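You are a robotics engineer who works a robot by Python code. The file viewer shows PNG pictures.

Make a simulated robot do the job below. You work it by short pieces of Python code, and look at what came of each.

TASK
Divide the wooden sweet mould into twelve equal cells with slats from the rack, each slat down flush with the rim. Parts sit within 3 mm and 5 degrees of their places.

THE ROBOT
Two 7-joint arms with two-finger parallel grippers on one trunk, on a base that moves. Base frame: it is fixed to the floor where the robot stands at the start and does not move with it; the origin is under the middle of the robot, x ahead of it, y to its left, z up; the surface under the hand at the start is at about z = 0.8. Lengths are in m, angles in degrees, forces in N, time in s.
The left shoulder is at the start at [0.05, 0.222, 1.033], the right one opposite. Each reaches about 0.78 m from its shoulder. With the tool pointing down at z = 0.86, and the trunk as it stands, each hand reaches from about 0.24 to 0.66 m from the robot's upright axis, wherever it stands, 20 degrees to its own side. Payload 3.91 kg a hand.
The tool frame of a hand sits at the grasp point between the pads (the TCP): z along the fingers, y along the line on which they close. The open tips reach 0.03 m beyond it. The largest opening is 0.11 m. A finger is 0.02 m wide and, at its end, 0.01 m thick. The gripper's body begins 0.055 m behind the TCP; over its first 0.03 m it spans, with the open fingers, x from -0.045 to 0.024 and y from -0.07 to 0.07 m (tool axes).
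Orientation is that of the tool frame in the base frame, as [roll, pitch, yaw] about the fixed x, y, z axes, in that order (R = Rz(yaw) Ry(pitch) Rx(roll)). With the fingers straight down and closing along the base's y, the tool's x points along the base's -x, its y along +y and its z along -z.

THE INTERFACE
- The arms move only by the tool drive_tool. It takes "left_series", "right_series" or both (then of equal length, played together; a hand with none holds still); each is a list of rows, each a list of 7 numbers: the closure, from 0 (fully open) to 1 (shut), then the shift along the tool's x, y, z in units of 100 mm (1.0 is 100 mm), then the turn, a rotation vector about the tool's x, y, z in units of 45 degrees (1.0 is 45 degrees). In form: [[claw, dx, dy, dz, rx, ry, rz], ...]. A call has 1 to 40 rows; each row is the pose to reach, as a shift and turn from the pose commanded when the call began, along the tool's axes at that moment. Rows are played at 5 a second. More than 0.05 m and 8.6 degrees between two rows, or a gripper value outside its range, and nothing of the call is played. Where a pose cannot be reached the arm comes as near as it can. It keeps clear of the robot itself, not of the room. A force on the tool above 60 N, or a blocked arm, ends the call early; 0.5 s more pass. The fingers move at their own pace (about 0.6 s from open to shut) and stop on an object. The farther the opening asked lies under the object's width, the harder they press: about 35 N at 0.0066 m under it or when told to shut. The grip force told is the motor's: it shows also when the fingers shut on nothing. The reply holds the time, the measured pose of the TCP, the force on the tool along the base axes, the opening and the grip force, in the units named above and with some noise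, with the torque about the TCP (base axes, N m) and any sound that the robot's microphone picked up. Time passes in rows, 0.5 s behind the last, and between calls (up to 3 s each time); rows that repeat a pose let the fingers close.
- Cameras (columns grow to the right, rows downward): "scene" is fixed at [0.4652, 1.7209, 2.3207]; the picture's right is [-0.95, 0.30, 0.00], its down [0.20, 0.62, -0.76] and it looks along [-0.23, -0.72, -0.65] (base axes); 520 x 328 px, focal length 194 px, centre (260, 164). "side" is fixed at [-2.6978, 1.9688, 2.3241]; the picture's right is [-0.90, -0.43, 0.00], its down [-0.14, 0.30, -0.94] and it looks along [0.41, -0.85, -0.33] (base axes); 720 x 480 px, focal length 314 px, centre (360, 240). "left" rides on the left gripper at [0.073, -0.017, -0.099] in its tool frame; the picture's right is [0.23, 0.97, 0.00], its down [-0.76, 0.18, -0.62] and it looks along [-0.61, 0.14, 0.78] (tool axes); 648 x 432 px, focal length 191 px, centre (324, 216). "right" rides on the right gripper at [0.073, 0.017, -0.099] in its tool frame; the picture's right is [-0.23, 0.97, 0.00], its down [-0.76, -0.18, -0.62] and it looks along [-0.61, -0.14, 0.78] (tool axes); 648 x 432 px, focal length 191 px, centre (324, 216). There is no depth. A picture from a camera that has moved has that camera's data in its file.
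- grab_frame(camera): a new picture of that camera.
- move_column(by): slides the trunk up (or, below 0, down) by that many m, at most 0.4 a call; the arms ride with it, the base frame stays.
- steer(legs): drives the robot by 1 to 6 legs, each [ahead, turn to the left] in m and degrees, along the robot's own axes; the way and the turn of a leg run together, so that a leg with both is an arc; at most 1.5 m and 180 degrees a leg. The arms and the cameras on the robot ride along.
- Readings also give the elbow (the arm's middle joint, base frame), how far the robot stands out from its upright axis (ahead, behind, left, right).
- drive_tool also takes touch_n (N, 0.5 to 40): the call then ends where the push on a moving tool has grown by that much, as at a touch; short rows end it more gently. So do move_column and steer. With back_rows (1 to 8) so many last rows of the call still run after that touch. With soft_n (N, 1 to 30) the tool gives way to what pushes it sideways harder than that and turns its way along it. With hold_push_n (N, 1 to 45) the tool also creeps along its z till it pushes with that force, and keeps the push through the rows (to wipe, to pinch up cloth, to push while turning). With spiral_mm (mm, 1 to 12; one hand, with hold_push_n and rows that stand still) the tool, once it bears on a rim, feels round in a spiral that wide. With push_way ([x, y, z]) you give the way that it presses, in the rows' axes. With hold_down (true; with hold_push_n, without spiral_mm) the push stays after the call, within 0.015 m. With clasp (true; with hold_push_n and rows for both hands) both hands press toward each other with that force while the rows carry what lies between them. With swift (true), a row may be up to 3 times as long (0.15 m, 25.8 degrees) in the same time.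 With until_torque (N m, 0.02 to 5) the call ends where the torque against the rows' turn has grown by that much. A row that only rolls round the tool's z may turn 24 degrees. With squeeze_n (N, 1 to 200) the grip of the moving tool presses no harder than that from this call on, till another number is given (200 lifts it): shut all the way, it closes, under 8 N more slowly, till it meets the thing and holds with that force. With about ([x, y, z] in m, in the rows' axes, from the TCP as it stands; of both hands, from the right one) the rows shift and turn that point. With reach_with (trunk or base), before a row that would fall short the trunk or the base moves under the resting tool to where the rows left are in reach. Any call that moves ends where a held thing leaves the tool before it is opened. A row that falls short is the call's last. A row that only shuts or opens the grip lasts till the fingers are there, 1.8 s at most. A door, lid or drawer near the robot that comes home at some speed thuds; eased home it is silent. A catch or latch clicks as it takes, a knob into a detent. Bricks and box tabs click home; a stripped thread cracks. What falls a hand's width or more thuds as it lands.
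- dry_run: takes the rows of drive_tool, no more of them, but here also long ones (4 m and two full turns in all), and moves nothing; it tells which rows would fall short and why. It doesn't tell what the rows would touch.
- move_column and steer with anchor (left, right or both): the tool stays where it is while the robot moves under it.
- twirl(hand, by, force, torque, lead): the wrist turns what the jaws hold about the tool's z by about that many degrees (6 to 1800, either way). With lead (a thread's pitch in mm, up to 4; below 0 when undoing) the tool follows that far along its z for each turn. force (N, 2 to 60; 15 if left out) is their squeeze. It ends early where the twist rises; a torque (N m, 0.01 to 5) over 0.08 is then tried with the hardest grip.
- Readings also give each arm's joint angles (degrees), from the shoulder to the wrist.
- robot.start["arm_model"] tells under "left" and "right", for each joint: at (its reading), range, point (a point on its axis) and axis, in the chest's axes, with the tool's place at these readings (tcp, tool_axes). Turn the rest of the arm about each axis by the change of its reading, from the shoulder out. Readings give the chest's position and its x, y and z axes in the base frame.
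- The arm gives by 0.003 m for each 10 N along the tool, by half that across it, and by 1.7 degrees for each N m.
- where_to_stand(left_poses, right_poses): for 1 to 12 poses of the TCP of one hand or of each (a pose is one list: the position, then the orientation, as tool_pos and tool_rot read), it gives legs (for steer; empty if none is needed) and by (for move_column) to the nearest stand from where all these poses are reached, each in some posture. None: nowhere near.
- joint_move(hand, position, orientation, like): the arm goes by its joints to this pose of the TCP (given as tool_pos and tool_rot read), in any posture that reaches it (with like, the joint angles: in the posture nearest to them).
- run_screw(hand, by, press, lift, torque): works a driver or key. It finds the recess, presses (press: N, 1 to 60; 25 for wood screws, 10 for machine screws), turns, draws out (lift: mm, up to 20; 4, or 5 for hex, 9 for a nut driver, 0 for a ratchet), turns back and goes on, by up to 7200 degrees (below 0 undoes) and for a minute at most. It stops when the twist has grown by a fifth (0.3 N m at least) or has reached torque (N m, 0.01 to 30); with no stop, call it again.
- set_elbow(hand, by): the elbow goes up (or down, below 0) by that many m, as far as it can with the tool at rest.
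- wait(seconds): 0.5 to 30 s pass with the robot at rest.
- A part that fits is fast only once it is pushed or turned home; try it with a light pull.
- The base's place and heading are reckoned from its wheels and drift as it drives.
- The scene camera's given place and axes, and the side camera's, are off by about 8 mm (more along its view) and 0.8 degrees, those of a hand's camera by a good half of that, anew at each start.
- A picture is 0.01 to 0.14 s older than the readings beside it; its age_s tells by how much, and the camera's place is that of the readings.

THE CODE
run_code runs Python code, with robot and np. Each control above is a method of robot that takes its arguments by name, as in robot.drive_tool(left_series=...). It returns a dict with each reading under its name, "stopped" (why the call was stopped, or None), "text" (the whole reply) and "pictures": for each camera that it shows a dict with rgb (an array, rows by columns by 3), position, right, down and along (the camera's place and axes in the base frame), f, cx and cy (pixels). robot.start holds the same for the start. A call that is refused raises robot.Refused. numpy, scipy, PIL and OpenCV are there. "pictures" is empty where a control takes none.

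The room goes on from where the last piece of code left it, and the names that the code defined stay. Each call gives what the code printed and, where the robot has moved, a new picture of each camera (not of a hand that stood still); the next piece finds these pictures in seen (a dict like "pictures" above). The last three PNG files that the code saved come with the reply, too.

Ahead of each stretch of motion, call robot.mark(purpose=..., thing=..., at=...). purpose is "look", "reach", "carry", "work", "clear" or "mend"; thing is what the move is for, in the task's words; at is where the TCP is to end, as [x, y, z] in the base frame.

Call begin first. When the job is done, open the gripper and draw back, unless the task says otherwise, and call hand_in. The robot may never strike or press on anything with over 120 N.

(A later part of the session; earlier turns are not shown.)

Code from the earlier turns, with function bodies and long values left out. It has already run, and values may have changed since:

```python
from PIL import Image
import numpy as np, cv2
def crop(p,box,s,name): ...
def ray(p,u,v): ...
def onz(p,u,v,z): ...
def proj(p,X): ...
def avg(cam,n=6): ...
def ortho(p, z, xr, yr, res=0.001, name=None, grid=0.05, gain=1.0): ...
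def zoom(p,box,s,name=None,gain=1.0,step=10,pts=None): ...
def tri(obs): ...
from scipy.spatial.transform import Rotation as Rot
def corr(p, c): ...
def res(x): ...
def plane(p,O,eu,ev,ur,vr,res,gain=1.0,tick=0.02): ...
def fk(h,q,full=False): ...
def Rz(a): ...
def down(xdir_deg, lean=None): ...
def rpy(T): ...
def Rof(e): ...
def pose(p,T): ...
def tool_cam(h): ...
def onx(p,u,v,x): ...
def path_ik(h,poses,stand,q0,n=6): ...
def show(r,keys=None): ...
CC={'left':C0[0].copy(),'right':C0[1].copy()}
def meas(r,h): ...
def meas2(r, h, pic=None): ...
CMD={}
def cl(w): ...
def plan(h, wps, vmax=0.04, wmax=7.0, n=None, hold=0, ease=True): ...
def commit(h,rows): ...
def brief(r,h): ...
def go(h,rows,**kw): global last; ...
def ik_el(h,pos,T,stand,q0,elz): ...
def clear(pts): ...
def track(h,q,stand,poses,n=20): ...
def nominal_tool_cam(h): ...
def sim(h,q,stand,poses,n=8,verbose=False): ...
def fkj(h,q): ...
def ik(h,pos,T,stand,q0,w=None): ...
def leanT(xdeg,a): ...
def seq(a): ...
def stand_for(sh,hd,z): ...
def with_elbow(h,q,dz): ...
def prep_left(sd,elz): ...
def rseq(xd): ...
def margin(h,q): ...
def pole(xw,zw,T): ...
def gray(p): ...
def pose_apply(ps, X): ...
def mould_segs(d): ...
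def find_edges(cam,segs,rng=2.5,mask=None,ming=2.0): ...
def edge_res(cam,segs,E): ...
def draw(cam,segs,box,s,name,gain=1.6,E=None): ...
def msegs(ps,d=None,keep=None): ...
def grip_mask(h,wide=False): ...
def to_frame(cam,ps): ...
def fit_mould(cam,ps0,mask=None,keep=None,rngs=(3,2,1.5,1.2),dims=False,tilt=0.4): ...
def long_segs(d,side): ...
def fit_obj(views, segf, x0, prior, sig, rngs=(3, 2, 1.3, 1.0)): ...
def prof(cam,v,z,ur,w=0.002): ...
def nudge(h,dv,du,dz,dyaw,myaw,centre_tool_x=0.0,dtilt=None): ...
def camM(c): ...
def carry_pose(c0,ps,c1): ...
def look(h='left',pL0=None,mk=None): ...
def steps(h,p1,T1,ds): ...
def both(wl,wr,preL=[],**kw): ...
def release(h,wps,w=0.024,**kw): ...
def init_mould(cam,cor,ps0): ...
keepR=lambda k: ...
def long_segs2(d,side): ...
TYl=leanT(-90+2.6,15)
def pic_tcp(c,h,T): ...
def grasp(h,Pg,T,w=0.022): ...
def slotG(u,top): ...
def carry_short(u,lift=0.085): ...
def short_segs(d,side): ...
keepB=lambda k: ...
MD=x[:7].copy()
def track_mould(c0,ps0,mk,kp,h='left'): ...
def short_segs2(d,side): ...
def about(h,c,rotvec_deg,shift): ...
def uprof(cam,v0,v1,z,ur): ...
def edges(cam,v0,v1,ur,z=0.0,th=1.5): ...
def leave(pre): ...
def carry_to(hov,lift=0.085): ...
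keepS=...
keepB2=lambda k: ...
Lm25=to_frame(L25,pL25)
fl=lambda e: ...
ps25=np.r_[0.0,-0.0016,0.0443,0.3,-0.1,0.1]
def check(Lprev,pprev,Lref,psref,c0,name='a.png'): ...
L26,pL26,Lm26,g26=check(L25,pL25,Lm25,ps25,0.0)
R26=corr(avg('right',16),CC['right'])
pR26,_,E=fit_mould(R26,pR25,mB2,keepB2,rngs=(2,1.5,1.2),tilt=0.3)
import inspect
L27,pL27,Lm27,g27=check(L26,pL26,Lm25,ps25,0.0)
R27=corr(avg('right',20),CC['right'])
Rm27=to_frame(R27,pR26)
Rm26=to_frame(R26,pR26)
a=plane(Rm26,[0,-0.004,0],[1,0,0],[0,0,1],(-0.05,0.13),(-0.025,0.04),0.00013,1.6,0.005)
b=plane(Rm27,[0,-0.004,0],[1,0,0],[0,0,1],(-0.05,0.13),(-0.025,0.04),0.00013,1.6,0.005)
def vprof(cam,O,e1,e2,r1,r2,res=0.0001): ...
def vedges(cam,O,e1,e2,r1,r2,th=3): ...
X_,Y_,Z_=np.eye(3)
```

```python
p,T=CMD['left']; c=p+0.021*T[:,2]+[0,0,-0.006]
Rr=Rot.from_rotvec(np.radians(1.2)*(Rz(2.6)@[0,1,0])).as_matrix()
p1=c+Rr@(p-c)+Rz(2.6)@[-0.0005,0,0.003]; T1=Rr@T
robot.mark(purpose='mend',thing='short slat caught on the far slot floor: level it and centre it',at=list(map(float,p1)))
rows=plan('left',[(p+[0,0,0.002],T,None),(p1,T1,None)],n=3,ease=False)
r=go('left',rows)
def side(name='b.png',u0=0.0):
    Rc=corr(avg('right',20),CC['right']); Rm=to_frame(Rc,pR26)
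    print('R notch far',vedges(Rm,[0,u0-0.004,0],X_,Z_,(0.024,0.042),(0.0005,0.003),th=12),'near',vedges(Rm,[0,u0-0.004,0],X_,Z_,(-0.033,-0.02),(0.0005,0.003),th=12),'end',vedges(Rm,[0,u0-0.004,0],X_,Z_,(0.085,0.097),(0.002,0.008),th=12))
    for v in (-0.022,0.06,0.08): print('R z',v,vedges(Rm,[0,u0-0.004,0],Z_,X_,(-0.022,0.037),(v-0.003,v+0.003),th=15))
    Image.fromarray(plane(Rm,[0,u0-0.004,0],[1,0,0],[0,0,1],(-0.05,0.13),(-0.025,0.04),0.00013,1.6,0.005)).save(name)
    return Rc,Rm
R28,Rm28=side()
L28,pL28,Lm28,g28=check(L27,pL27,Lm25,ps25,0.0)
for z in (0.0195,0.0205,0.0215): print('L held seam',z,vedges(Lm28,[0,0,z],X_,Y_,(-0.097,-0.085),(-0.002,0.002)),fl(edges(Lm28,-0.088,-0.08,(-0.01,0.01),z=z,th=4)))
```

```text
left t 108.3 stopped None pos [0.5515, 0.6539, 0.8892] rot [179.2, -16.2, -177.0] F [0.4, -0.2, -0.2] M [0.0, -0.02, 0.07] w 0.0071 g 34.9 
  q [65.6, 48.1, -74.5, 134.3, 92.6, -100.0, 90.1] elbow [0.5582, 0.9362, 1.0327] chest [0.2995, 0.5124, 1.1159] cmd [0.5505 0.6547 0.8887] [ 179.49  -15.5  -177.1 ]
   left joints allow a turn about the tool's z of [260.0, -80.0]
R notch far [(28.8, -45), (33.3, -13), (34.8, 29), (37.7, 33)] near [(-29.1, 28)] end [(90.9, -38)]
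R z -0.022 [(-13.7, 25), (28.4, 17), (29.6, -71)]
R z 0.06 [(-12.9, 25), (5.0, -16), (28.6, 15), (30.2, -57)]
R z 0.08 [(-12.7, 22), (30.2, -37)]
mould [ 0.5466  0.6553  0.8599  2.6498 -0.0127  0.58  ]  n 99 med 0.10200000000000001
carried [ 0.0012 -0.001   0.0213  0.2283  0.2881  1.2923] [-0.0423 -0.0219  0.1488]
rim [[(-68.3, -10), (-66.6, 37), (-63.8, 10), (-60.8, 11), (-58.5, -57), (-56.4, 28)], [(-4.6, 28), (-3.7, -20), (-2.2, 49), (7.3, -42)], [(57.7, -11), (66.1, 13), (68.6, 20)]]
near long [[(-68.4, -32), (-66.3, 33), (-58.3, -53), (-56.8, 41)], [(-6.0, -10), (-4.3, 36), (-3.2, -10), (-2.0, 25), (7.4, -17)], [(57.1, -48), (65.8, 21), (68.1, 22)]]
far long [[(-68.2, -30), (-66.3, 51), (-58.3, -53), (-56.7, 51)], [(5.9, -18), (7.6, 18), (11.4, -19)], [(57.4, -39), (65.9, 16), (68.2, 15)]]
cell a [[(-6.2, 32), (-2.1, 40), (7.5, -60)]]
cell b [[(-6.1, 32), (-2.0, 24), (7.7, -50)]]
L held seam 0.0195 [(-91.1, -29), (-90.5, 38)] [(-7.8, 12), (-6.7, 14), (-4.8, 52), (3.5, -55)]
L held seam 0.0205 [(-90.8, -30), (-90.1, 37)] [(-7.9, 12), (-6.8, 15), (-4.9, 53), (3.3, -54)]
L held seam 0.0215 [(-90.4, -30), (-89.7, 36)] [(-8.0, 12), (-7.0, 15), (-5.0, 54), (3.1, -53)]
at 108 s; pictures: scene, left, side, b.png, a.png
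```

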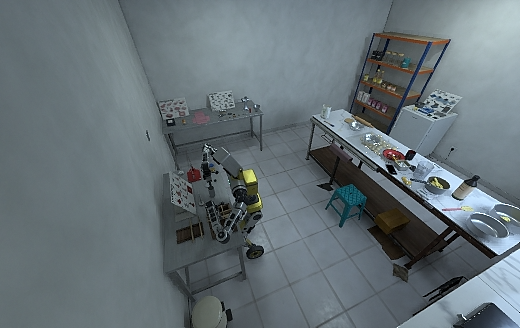

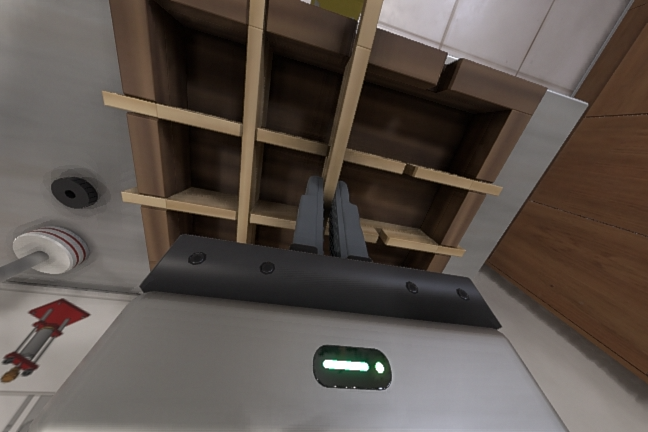

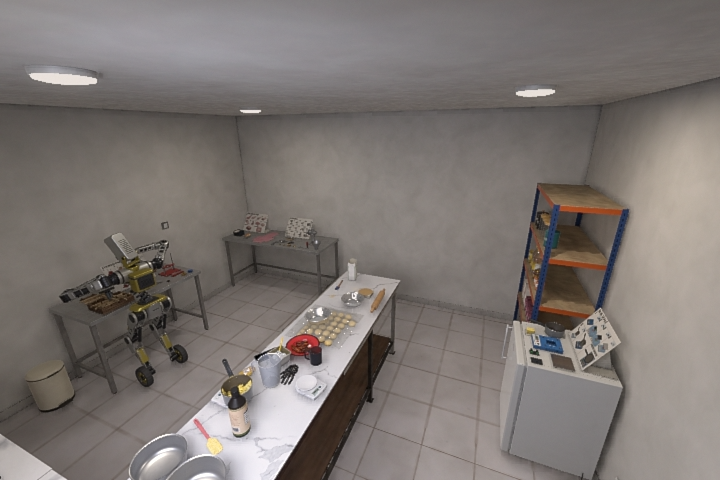

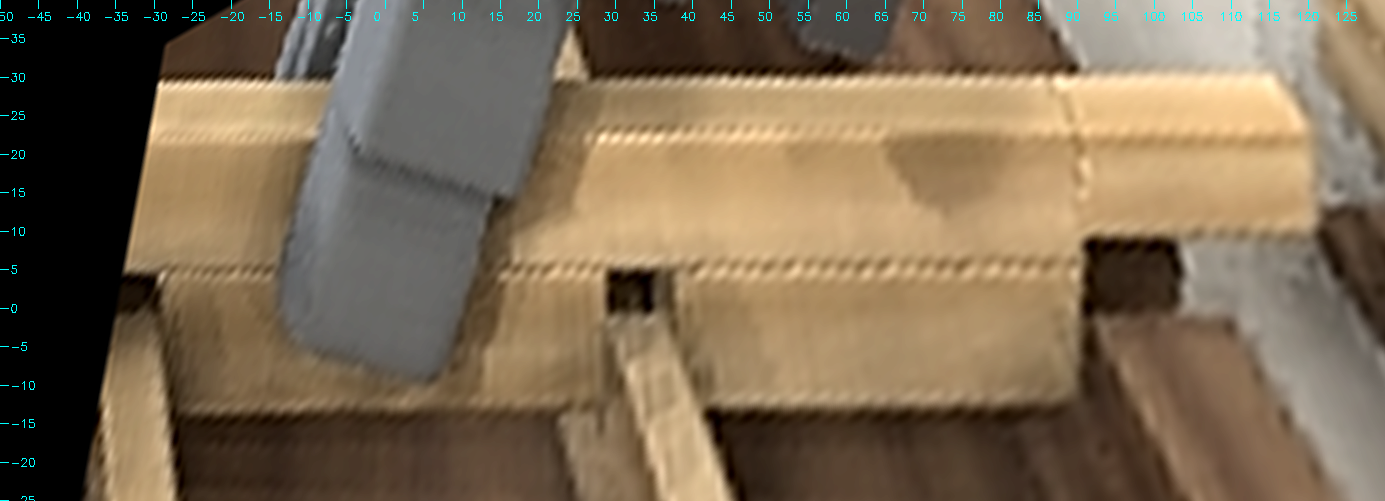

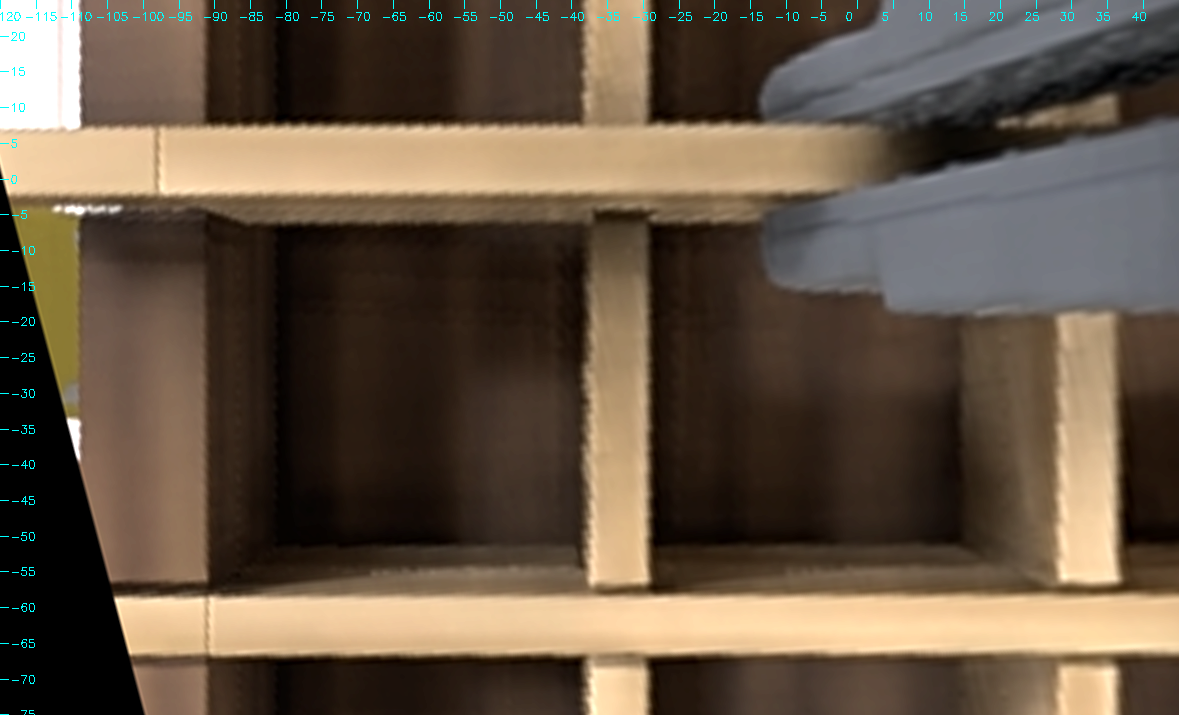

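```python
p1,T1=nudge('left',-0.0008,0.0006,0,0.0,2.6)
robot.mark(purpose='carry',thing='short slat into the middle slots of the mould',at=list(map(float,p1+[0,0,-0.023])))
ds=np.r_[0,0.0003,0.001,0.002,0.003,0.004,0.005,0.0065,0.008,0.010,0.012,0.014,0.016,0.018,0.020,0.0215,0.023,0.0245]
r=go('left',steps('left',p1,T1,ds),touch_n=7)
R29,Rm29=side()
L29,pL29,Lm29,g29=check(L28,pL28,Lm25,ps25,0.0)
```

```text
left t 112.6 stopped stopped in row 18 (left hand): the force on the tool changed by as much as was asked; the commanded pose now lies on the row's line, as far along as the tool got pos [0.5519, 0.6546, 0.8682] rot [179.5, -16.5, -177.3] F [-0.4, 0.4, 0.7] M [-0.02, -0.04, -0.01] w 0.0071 g 34.4 
  q [62.8, 48.7, -76.5, 133.4, 88.6, -98.0, 88.0] elbow [0.5516, 0.9372, 1.0226] chest [0.2994, 0.5124, 1.1158] cmd [0.5519 0.6546 0.8682] [ 179.5  -16.5 -177.3]
   left joints allow a turn about the tool's z of [260.0, -80.0]
   stopped in row 18 (left hand) the force on the tool changed by as much as was asked; the commanded pose now lies on the row's line, as far along as the tool got
R notch far [] near [] end []
R z -0.022 [(1.5, 36), (9.4, -64)]
R z 0.06 [(1.2, 19), (7.0, -29), (33.5, 20)]
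R z 0.08 [(1.5, 26), (9.3, -42)]
mould [0.5465 0.6568 0.859  2.5795 0.0623 0.6482]  n 106 med 0.09
carried [ 0.0003  0.0001 -0.0005  0.1029  0.035   1.5809] [-0.0425 -0.0201  0.1274]
rim [[(-60.1, 9)], [(-5.9, -20), (-4.7, -24), (-3.7, 81), (4.5, -76), (6.0, 35)], [(56.1, -8), (58.0, -13), (66.0, 15), (68.6, 22)]]
near long [[(-68.2, -27), (-66.3, 21), (-58.4, -63), (-56.3, 54)], [(-5.7, -31), (-4.7, -22), (-3.6, 57), (4.5, -53), (6.0, 51)], [(57.4, -53), (66.0, 18), (68.5, 25)]]
far long [[(-67.9, -35), (-66.4, 48), (-58.2, -58), (-56.2, 40)], [(6.1, 9), (10.8, -22)], [(57.5, -44), (65.9, 10), (68.4, 16)]]
cell a [[(-7.0, 14), (-3.7, 66), (4.6, -71)]]
cell b [[(-7.1, 19), (-3.7, 50), (3.4, 9), (4.6, -61)]]
at 113 s; pictures: scene, left, side, b.png, a.png
```

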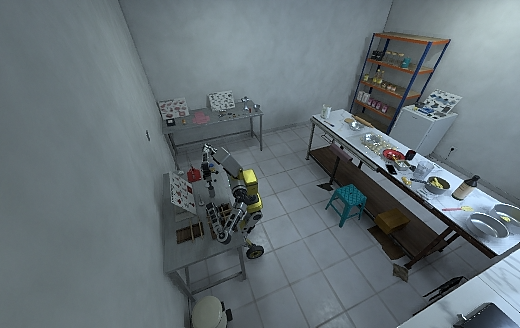

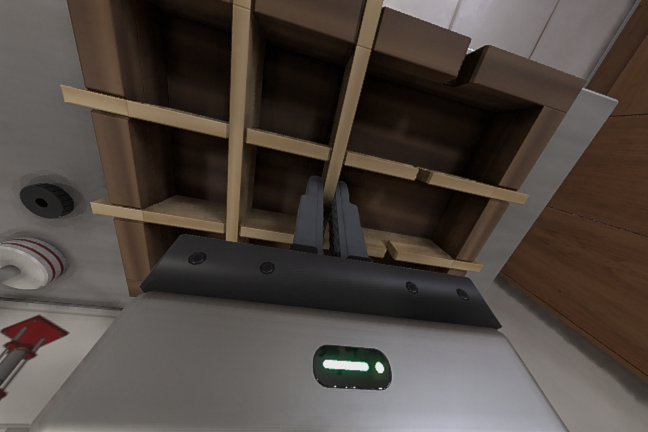

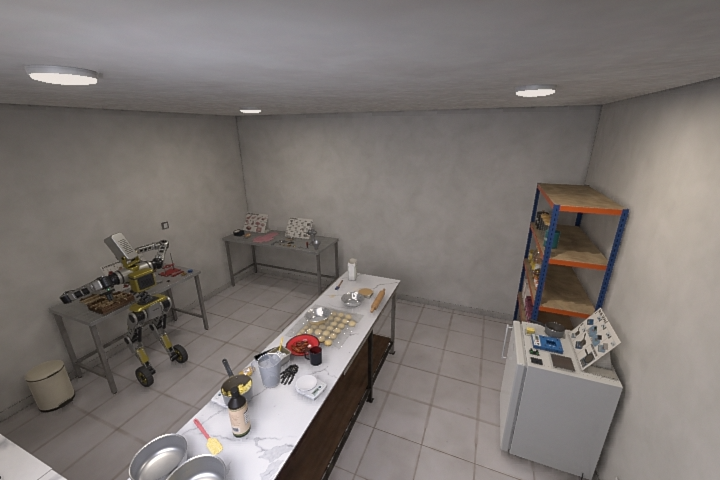

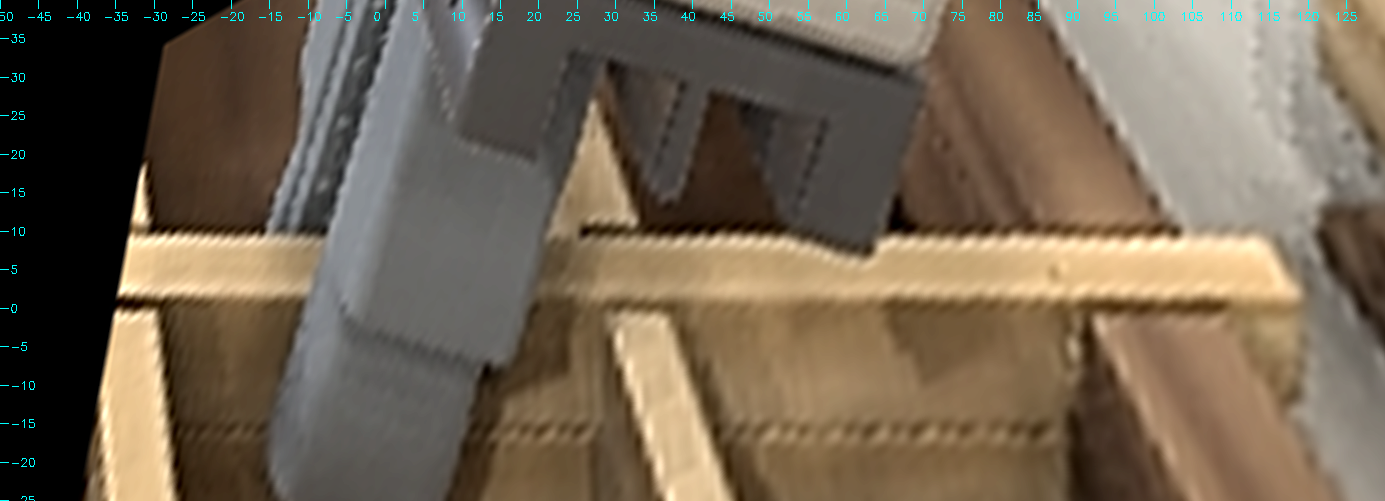

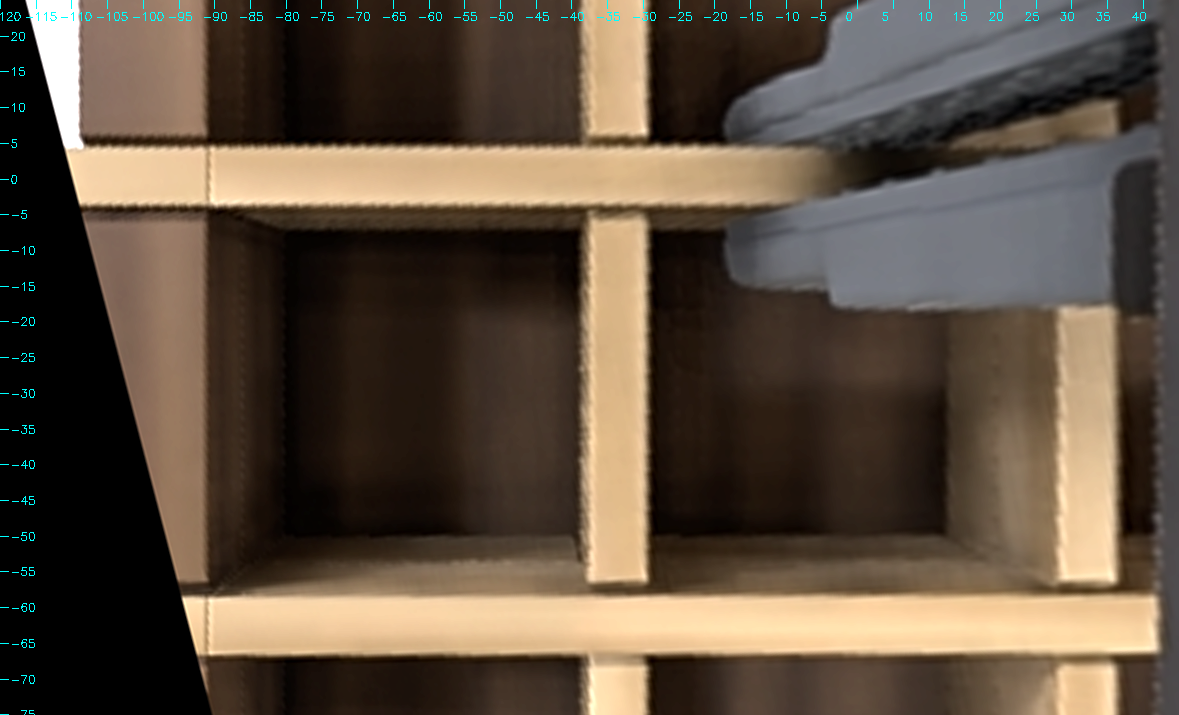

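```python
G=np.array([0.735,0.6615,0.8315]); Pg=G-0.021*TYl[:,2]; pre=Pg-0.038*TYl[:,2]
rows=leave(pre)
d=robot.dry_run(left_series=rows); print(d['text'][:500]); print(len(rows),pre)
```

```text
every row is in reach
20 [0.7343 0.6768 0.8885]
at 113 s; pictures: scene, side
```

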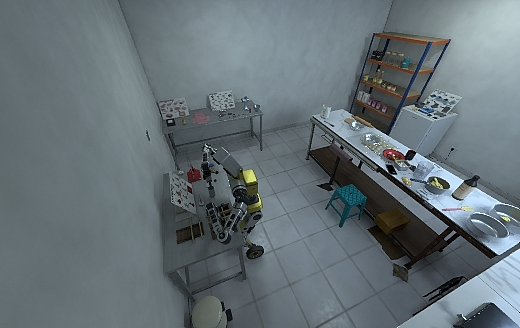

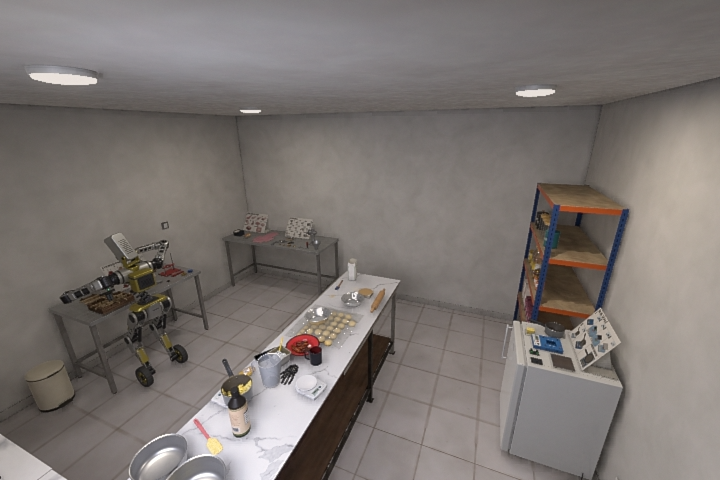

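```python
robot.mark(purpose='reach',thing='third short slat in the rack (after letting go of the second)',at=list(map(float,Pg)))
r=go('left',rows)
L30=corr(avg('left',10),CC['left']); off=pic_tcp(L30,'left',CMD['left'][1])-CMD['left'][0]; print('off',off)
```

```text
left t 117.3 stopped None pos [0.7326, 0.6771, 0.8901] rot [-179.8, -15.0, -87.4] F [0.0, 0.4, -0.1] M [-0.03, 0.0, -0.02] w 0.0238 g 0.1 
  q [66.9, 51.6, -68.7, 108.2, 85.3, -84.2, 147.5] elbow [0.55, 0.9475, 1.0427] chest [0.2997, 0.5119, 1.1153] cmd [0.7343 0.6768 0.8885] [180.  -15.  -87.4]
   left joints allow a turn about the tool's z of [320.0, -20.0]
off [-0.0022  0.0009  0.0026]
at 117 s; pictures: scene, left, side
```

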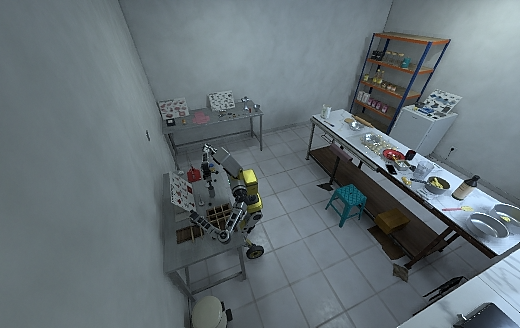

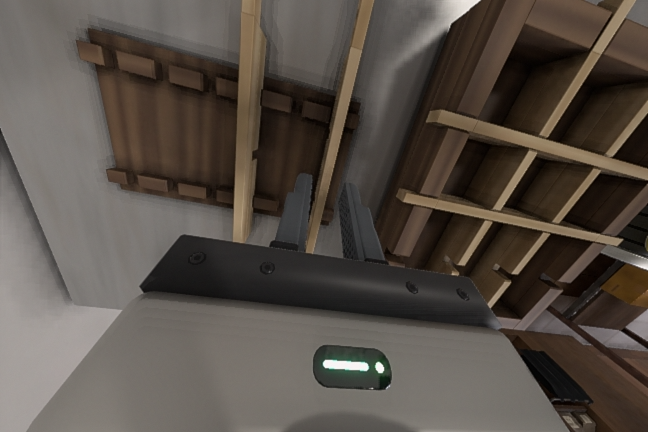

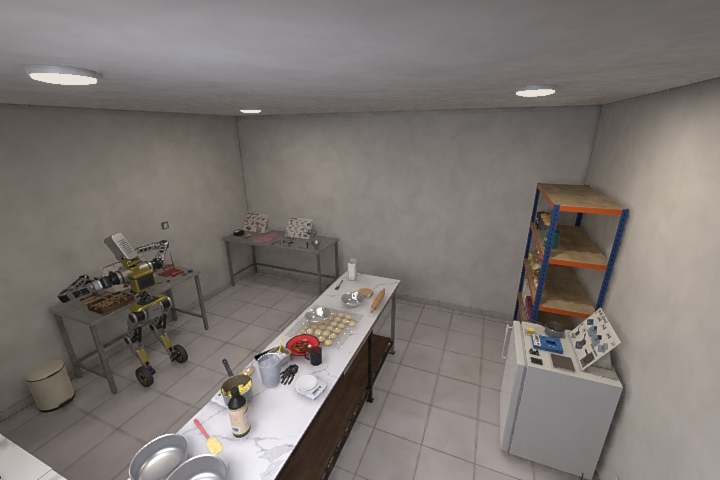

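```python
ortho(L30,0.8435,(0.70,0.82),(0.55,0.76),0.00018,'a.png',0.01,1.4)
for y in (0.58,0.60,0.62,0.64): print(y,vedges(L30,[0,y,0.8435],X_,Y_,(0.72,0.75),(-0.004,0.004),th=10))
print('seam',vedges(L30,[0.7355,0,0.8435],Y_,X_,(0.56,0.585),(-0.002,0.002),th=6))
R30=corr(avg('right',20),CC['right'])
Image.fromarray(np.vstack([plane(R30,[0.7275,0.662,0.8435],Rz(2.6)@[0,-1,0],[0,0,1],(-0.13,0.13),(-0.05,0.02),0.0002,1.7,0.01),plane(R30,[0.799,0.665,0.8435],Rz(2.6)@[0,-1,0],[0,0,1],(-0.13,0.13),(-0.05,0.02),0.0002,1.7,0.01)])).save('b.png')
```

```text
0.58 [(730.7, 45), (738.9, -35), (744.6, 11)]
0.6 [(729.8, 50), (737.9, -33), (740.6, -12)]
0.62 [(728.9, 53), (737.0, -36), (740.0, -22)]
0.64 [(728.0, 53), (736.1, -36), (739.0, -20)]
seam [(571.2, -7), (572.1, 21)]
at 117 s; pictures: a.png, b.png
```

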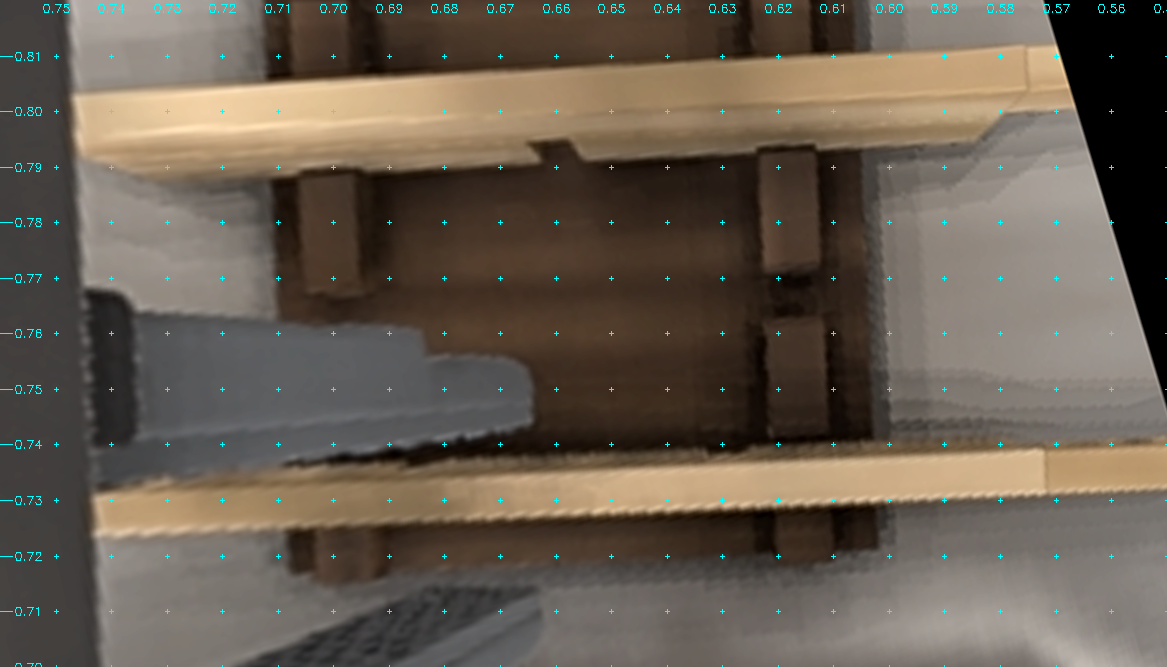

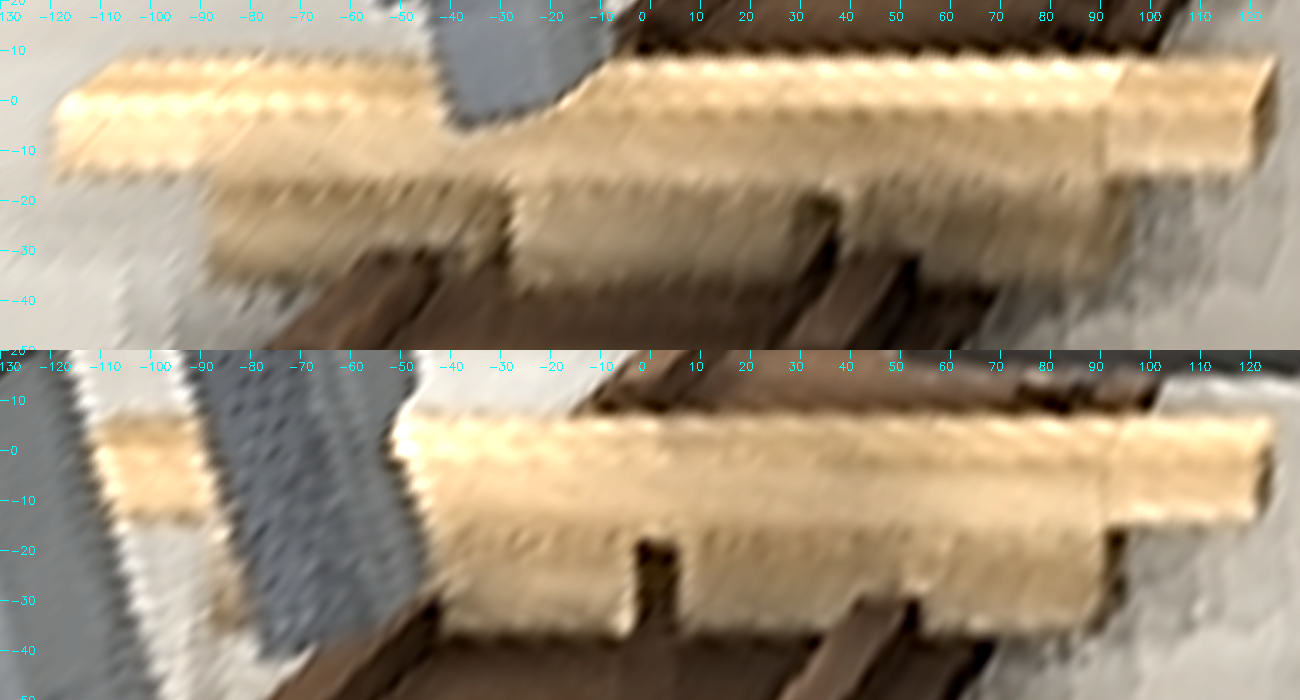

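```python
G=np.array([0.7311+0.0007,0.6616,0.8335])-off; Pg=G-0.021*TYl[:,2]; print(G,Pg)
robot.mark(purpose='reach',thing='third short slat in the rack',at=list(map(float,Pg)))
r=grasp('left',Pg,TYl,w=0.02)
L31=corr(avg('left',10),CC['left'])
a=np.hstack([L26['rgb'][0:200,280:420],L31['rgb'][0:200,280:420]]).astype(np.uint8)
Image.fromarray(a).resize((1400,1000),Image.BICUBIC).save('a.png')
hov=np.array([0.5497,0.7160,0.911]); rows=carry_to(hov); print(len(rows),robot.dry_run(left_series=rows)['text'][:300])
```

```text
[0.734  0.6607 0.8309] [0.7338 0.6661 0.8512]
left t 119.0 stopped None pos [0.7331, 0.6668, 0.8523] rot [-179.8, -15.0, -87.4] F [-0.9, -1.0, 0.1] M [0.01, 0.0, 0.01] w 0.0071 g 34.9 
  q [63.1, 49.3, -70.8, 106.4, 80.8, -80.3, 147.5] elbow [0.5512, 0.9398, 1.0243] chest [0.2997, 0.5119, 1.1153] cmd [0.7338 0.6661 0.8512] [180.  -15.  -87.4]
   left_mean force [-0.4, -0.2, 0.36]
   right_mean force [-0.06, 0.1, -0.41]
   left joints allow a turn about the tool's z of [320.0, -20.0]
21 every row is in reach
at 119 s; pictures: scene, left, side, a.png
```

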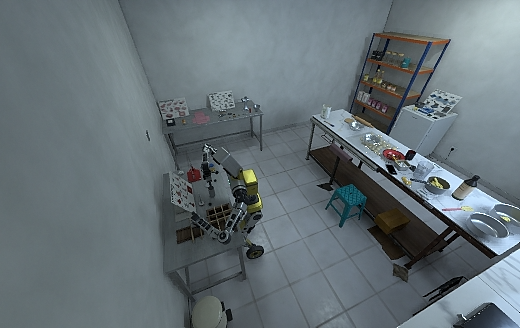

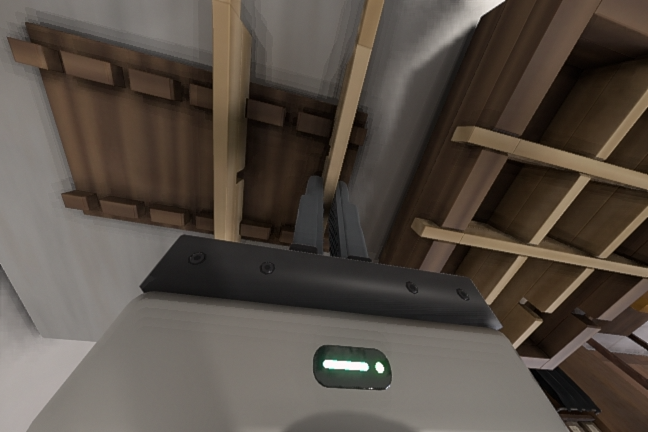

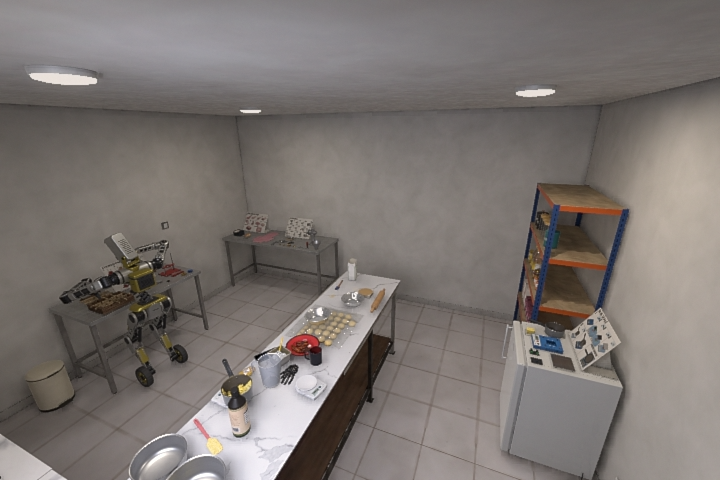

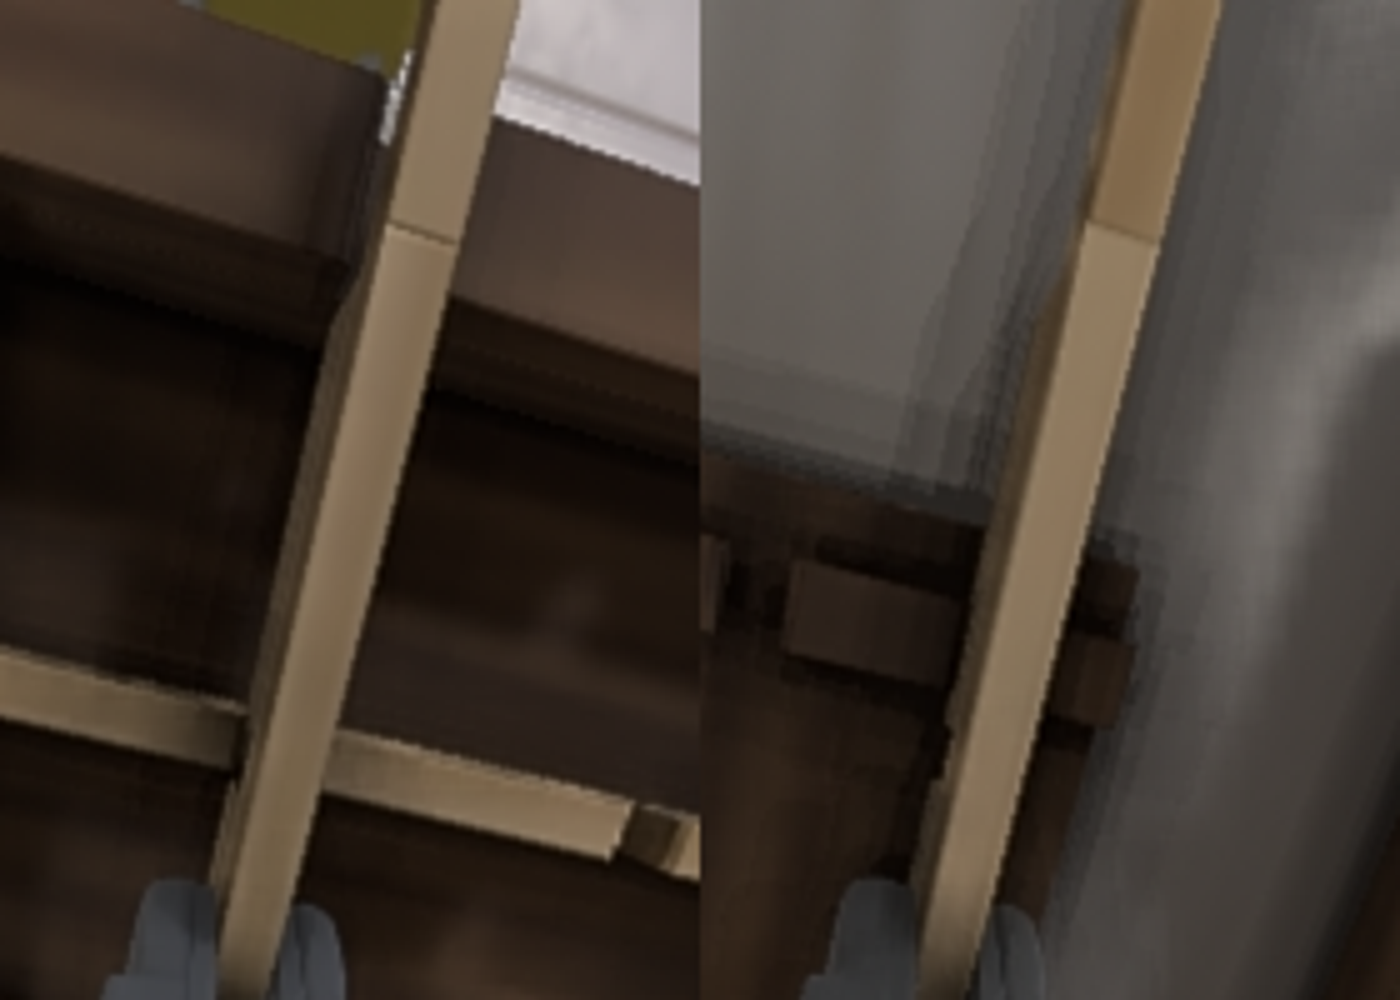

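```python
robot.mark(purpose='carry',thing='third short slat to the left slots of the mould',at=list(map(float,hov)))
r=go('left',rows)
print([k for k in mould_segs(MD) if keepS(k)])
```

```text
left t 123.7 stopped None pos [0.5479, 0.7174, 0.9105] rot [179.2, -14.5, -176.9] F [-0.2, -0.7, -0.2] M [0.02, 0.03, 0.0] w 0.0071 g 35.2 
  q [63.5, 63.5, -66.8, 139.5, 96.2, -101.7, 80.0] elbow [0.4992, 0.9868, 1.0606] chest [0.2985, 0.5124, 1.1167] cmd [0.5497 0.716  0.911 ] [ 179.38  -15.   -177.14]
   left joints allow a turn about the tool's z of [250.0, -90.0]
['No0', 'Ni0', 'No1', 'Ni1', 'No2', 'Ni2', 'No3', 'Ni3', 'Ns1-', 'Ns1+', 'Ns2-', 'Ns2+', 'Lo0', 'Li0', 'Lo1', 'Li1', 'Lo2', 'Li2', 'Ro0', 'Ri0', 'Ro1', 'Ri1', 'Ro2', 'Ri2']
at 124 s; pictures: scene, left, side
```

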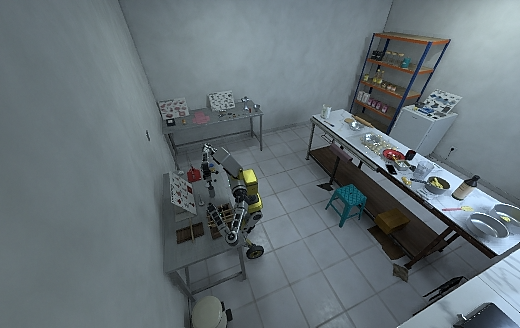

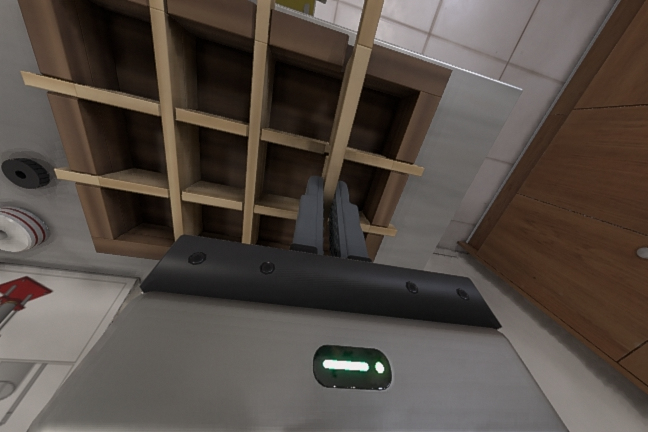

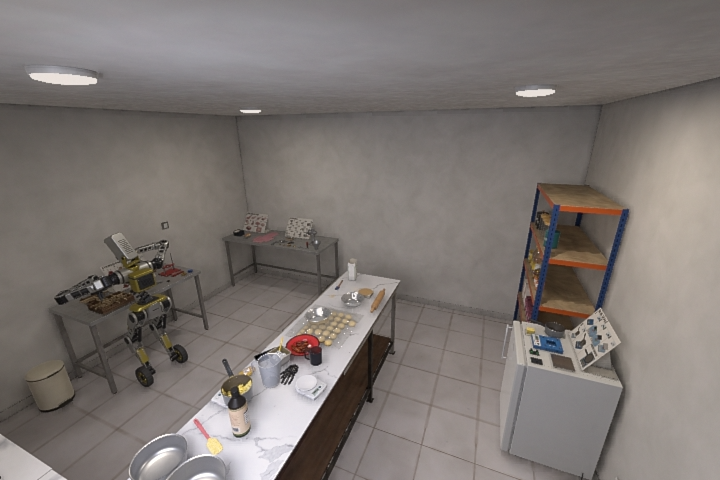

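```python
keepS_old=keepS
keepS=lambda k: keepS_old(k) and not k.startswith('Ns1')
L32,pL32,Lm32,g32=check(None,np.r_[0.546,0.656,0.858,2.5,0.1,0.6],Lm25,ps25,0.0622)
a=np.hstack([L26['rgb'][0:200,280:420],L32['rgb'][0:200,280:420]]).astype(np.uint8)
Image.fromarray(a).resize((1400,1000),Image.BICUBIC).save('c.png')
for z in (g32[2]-0.001,g32[2],g32[2]+0.001): print('L held seam',z,vedges(Lm32,[0,g32[1],z],X_,Y_,(-0.097,-0.085),(-0.002,0.002)),fl(edges(Lm32,-0.088,-0.08,(0.052,0.072),z=z,th=4)),fl(edges(Lm32,-0.028,-0.018,(0.052,0.072),z=z,th=4)))
for z in (g26[2],): print('L26 held seam',z,vedges(Lm26,[0,g26[1],z],X_,Y_,(-0.097,-0.085),(-0.002,0.002)),fl(edges(Lm26,-0.088,-0.08,(-0.01,0.01),z=z,th=4)),fl(edges(Lm26,-0.028,-0.018,(-0.01,0.01),z=z,th=4)),g26)
R32=corr(avg('right',20),CC['right']); Rm32=to_frame(R32,pR26)
Image.fromarray(plane(Rm32,[0,0.0628-0.004,0],[1,0,0],[0,0,1],(-0.05,0.13),(-0.025,0.06),0.00014,1.6,0.005)).save('b.png')
```

```text
mould [ 0.5469  0.6556  0.8577  2.5716 -0.0726  0.6216]  n 89 med 0.09
carried [-0.0006  0.0629  0.0422  0.2876  0.3701 -0.3168] [-0.0475  0.0418  0.1684]
rim [[(-66.6, 9), (-63.3, 9), (-60.1, 10), (-58.5, -13), (-56.5, 9)], [(-6.1, -13), (-3.8, 62), (4.5, -63), (5.8, 35)], [(64.3, 40), (75.1, -41)]]
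near long [[(-68.2, -22), (-66.4, 18), (-58.5, -53), (-56.5, 59)], [(-6.0, -26), (-4.8, -13), (-3.7, 40), (4.5, -38), (5.9, 35)], [(57.8, 8), (61.9, 8), (64.6, 28), (75.1, -12)]]
far long [[(-68.1, -34), (-66.5, 42), (-58.4, -55), (-56.9, 57)], [(-5.7, -51), (-3.9, 44), (2.9, 9), (4.1, -34), (5.3, 27)], [(71.6, -20)]]
cell a [[(59.9, 34), (64.4, 35), (75.4, -58)]]
cell b [[(60.1, 30), (62.8, -9), (64.7, 18)]]
L held seam 0.041218869553672266 [(-92.2, -29), (-91.5, 62)] [(53.8, -13), (55.8, 14), (58.8, 49), (67.0, -55)] [(55.6, 32), (57.7, -11), (59.1, 24), (67.4, -43)]
L held seam 0.04221886955367227 [(-91.2, 62)] [(53.7, -14), (55.7, 13), (58.7, 50), (66.8, -55)] [(55.5, 31), (57.6, -11), (59.0, 24), (67.2, -42)]
L held seam 0.04321886955367227 [(-91.5, -30), (-90.8, 63)] [(53.6, -14), (55.6, 12), (58.5, 51), (66.6, -55)] [(55.4, 31), (57.5, -11), (58.8, 24), (67.0, -42)]
L26 held seam 0.022292058990267954 [(-88.9, -30), (-88.2, 39)] [(-5.8, 15), (-4.1, 56), (4.0, -55)] [(-7.4, 35), (-3.9, 27), (4.3, -56)] [ 0.0023 -0.0001  0.0223  0.2137 -0.159   0.0733]
at 124 s; pictures: a.png, c.png, b.png
```

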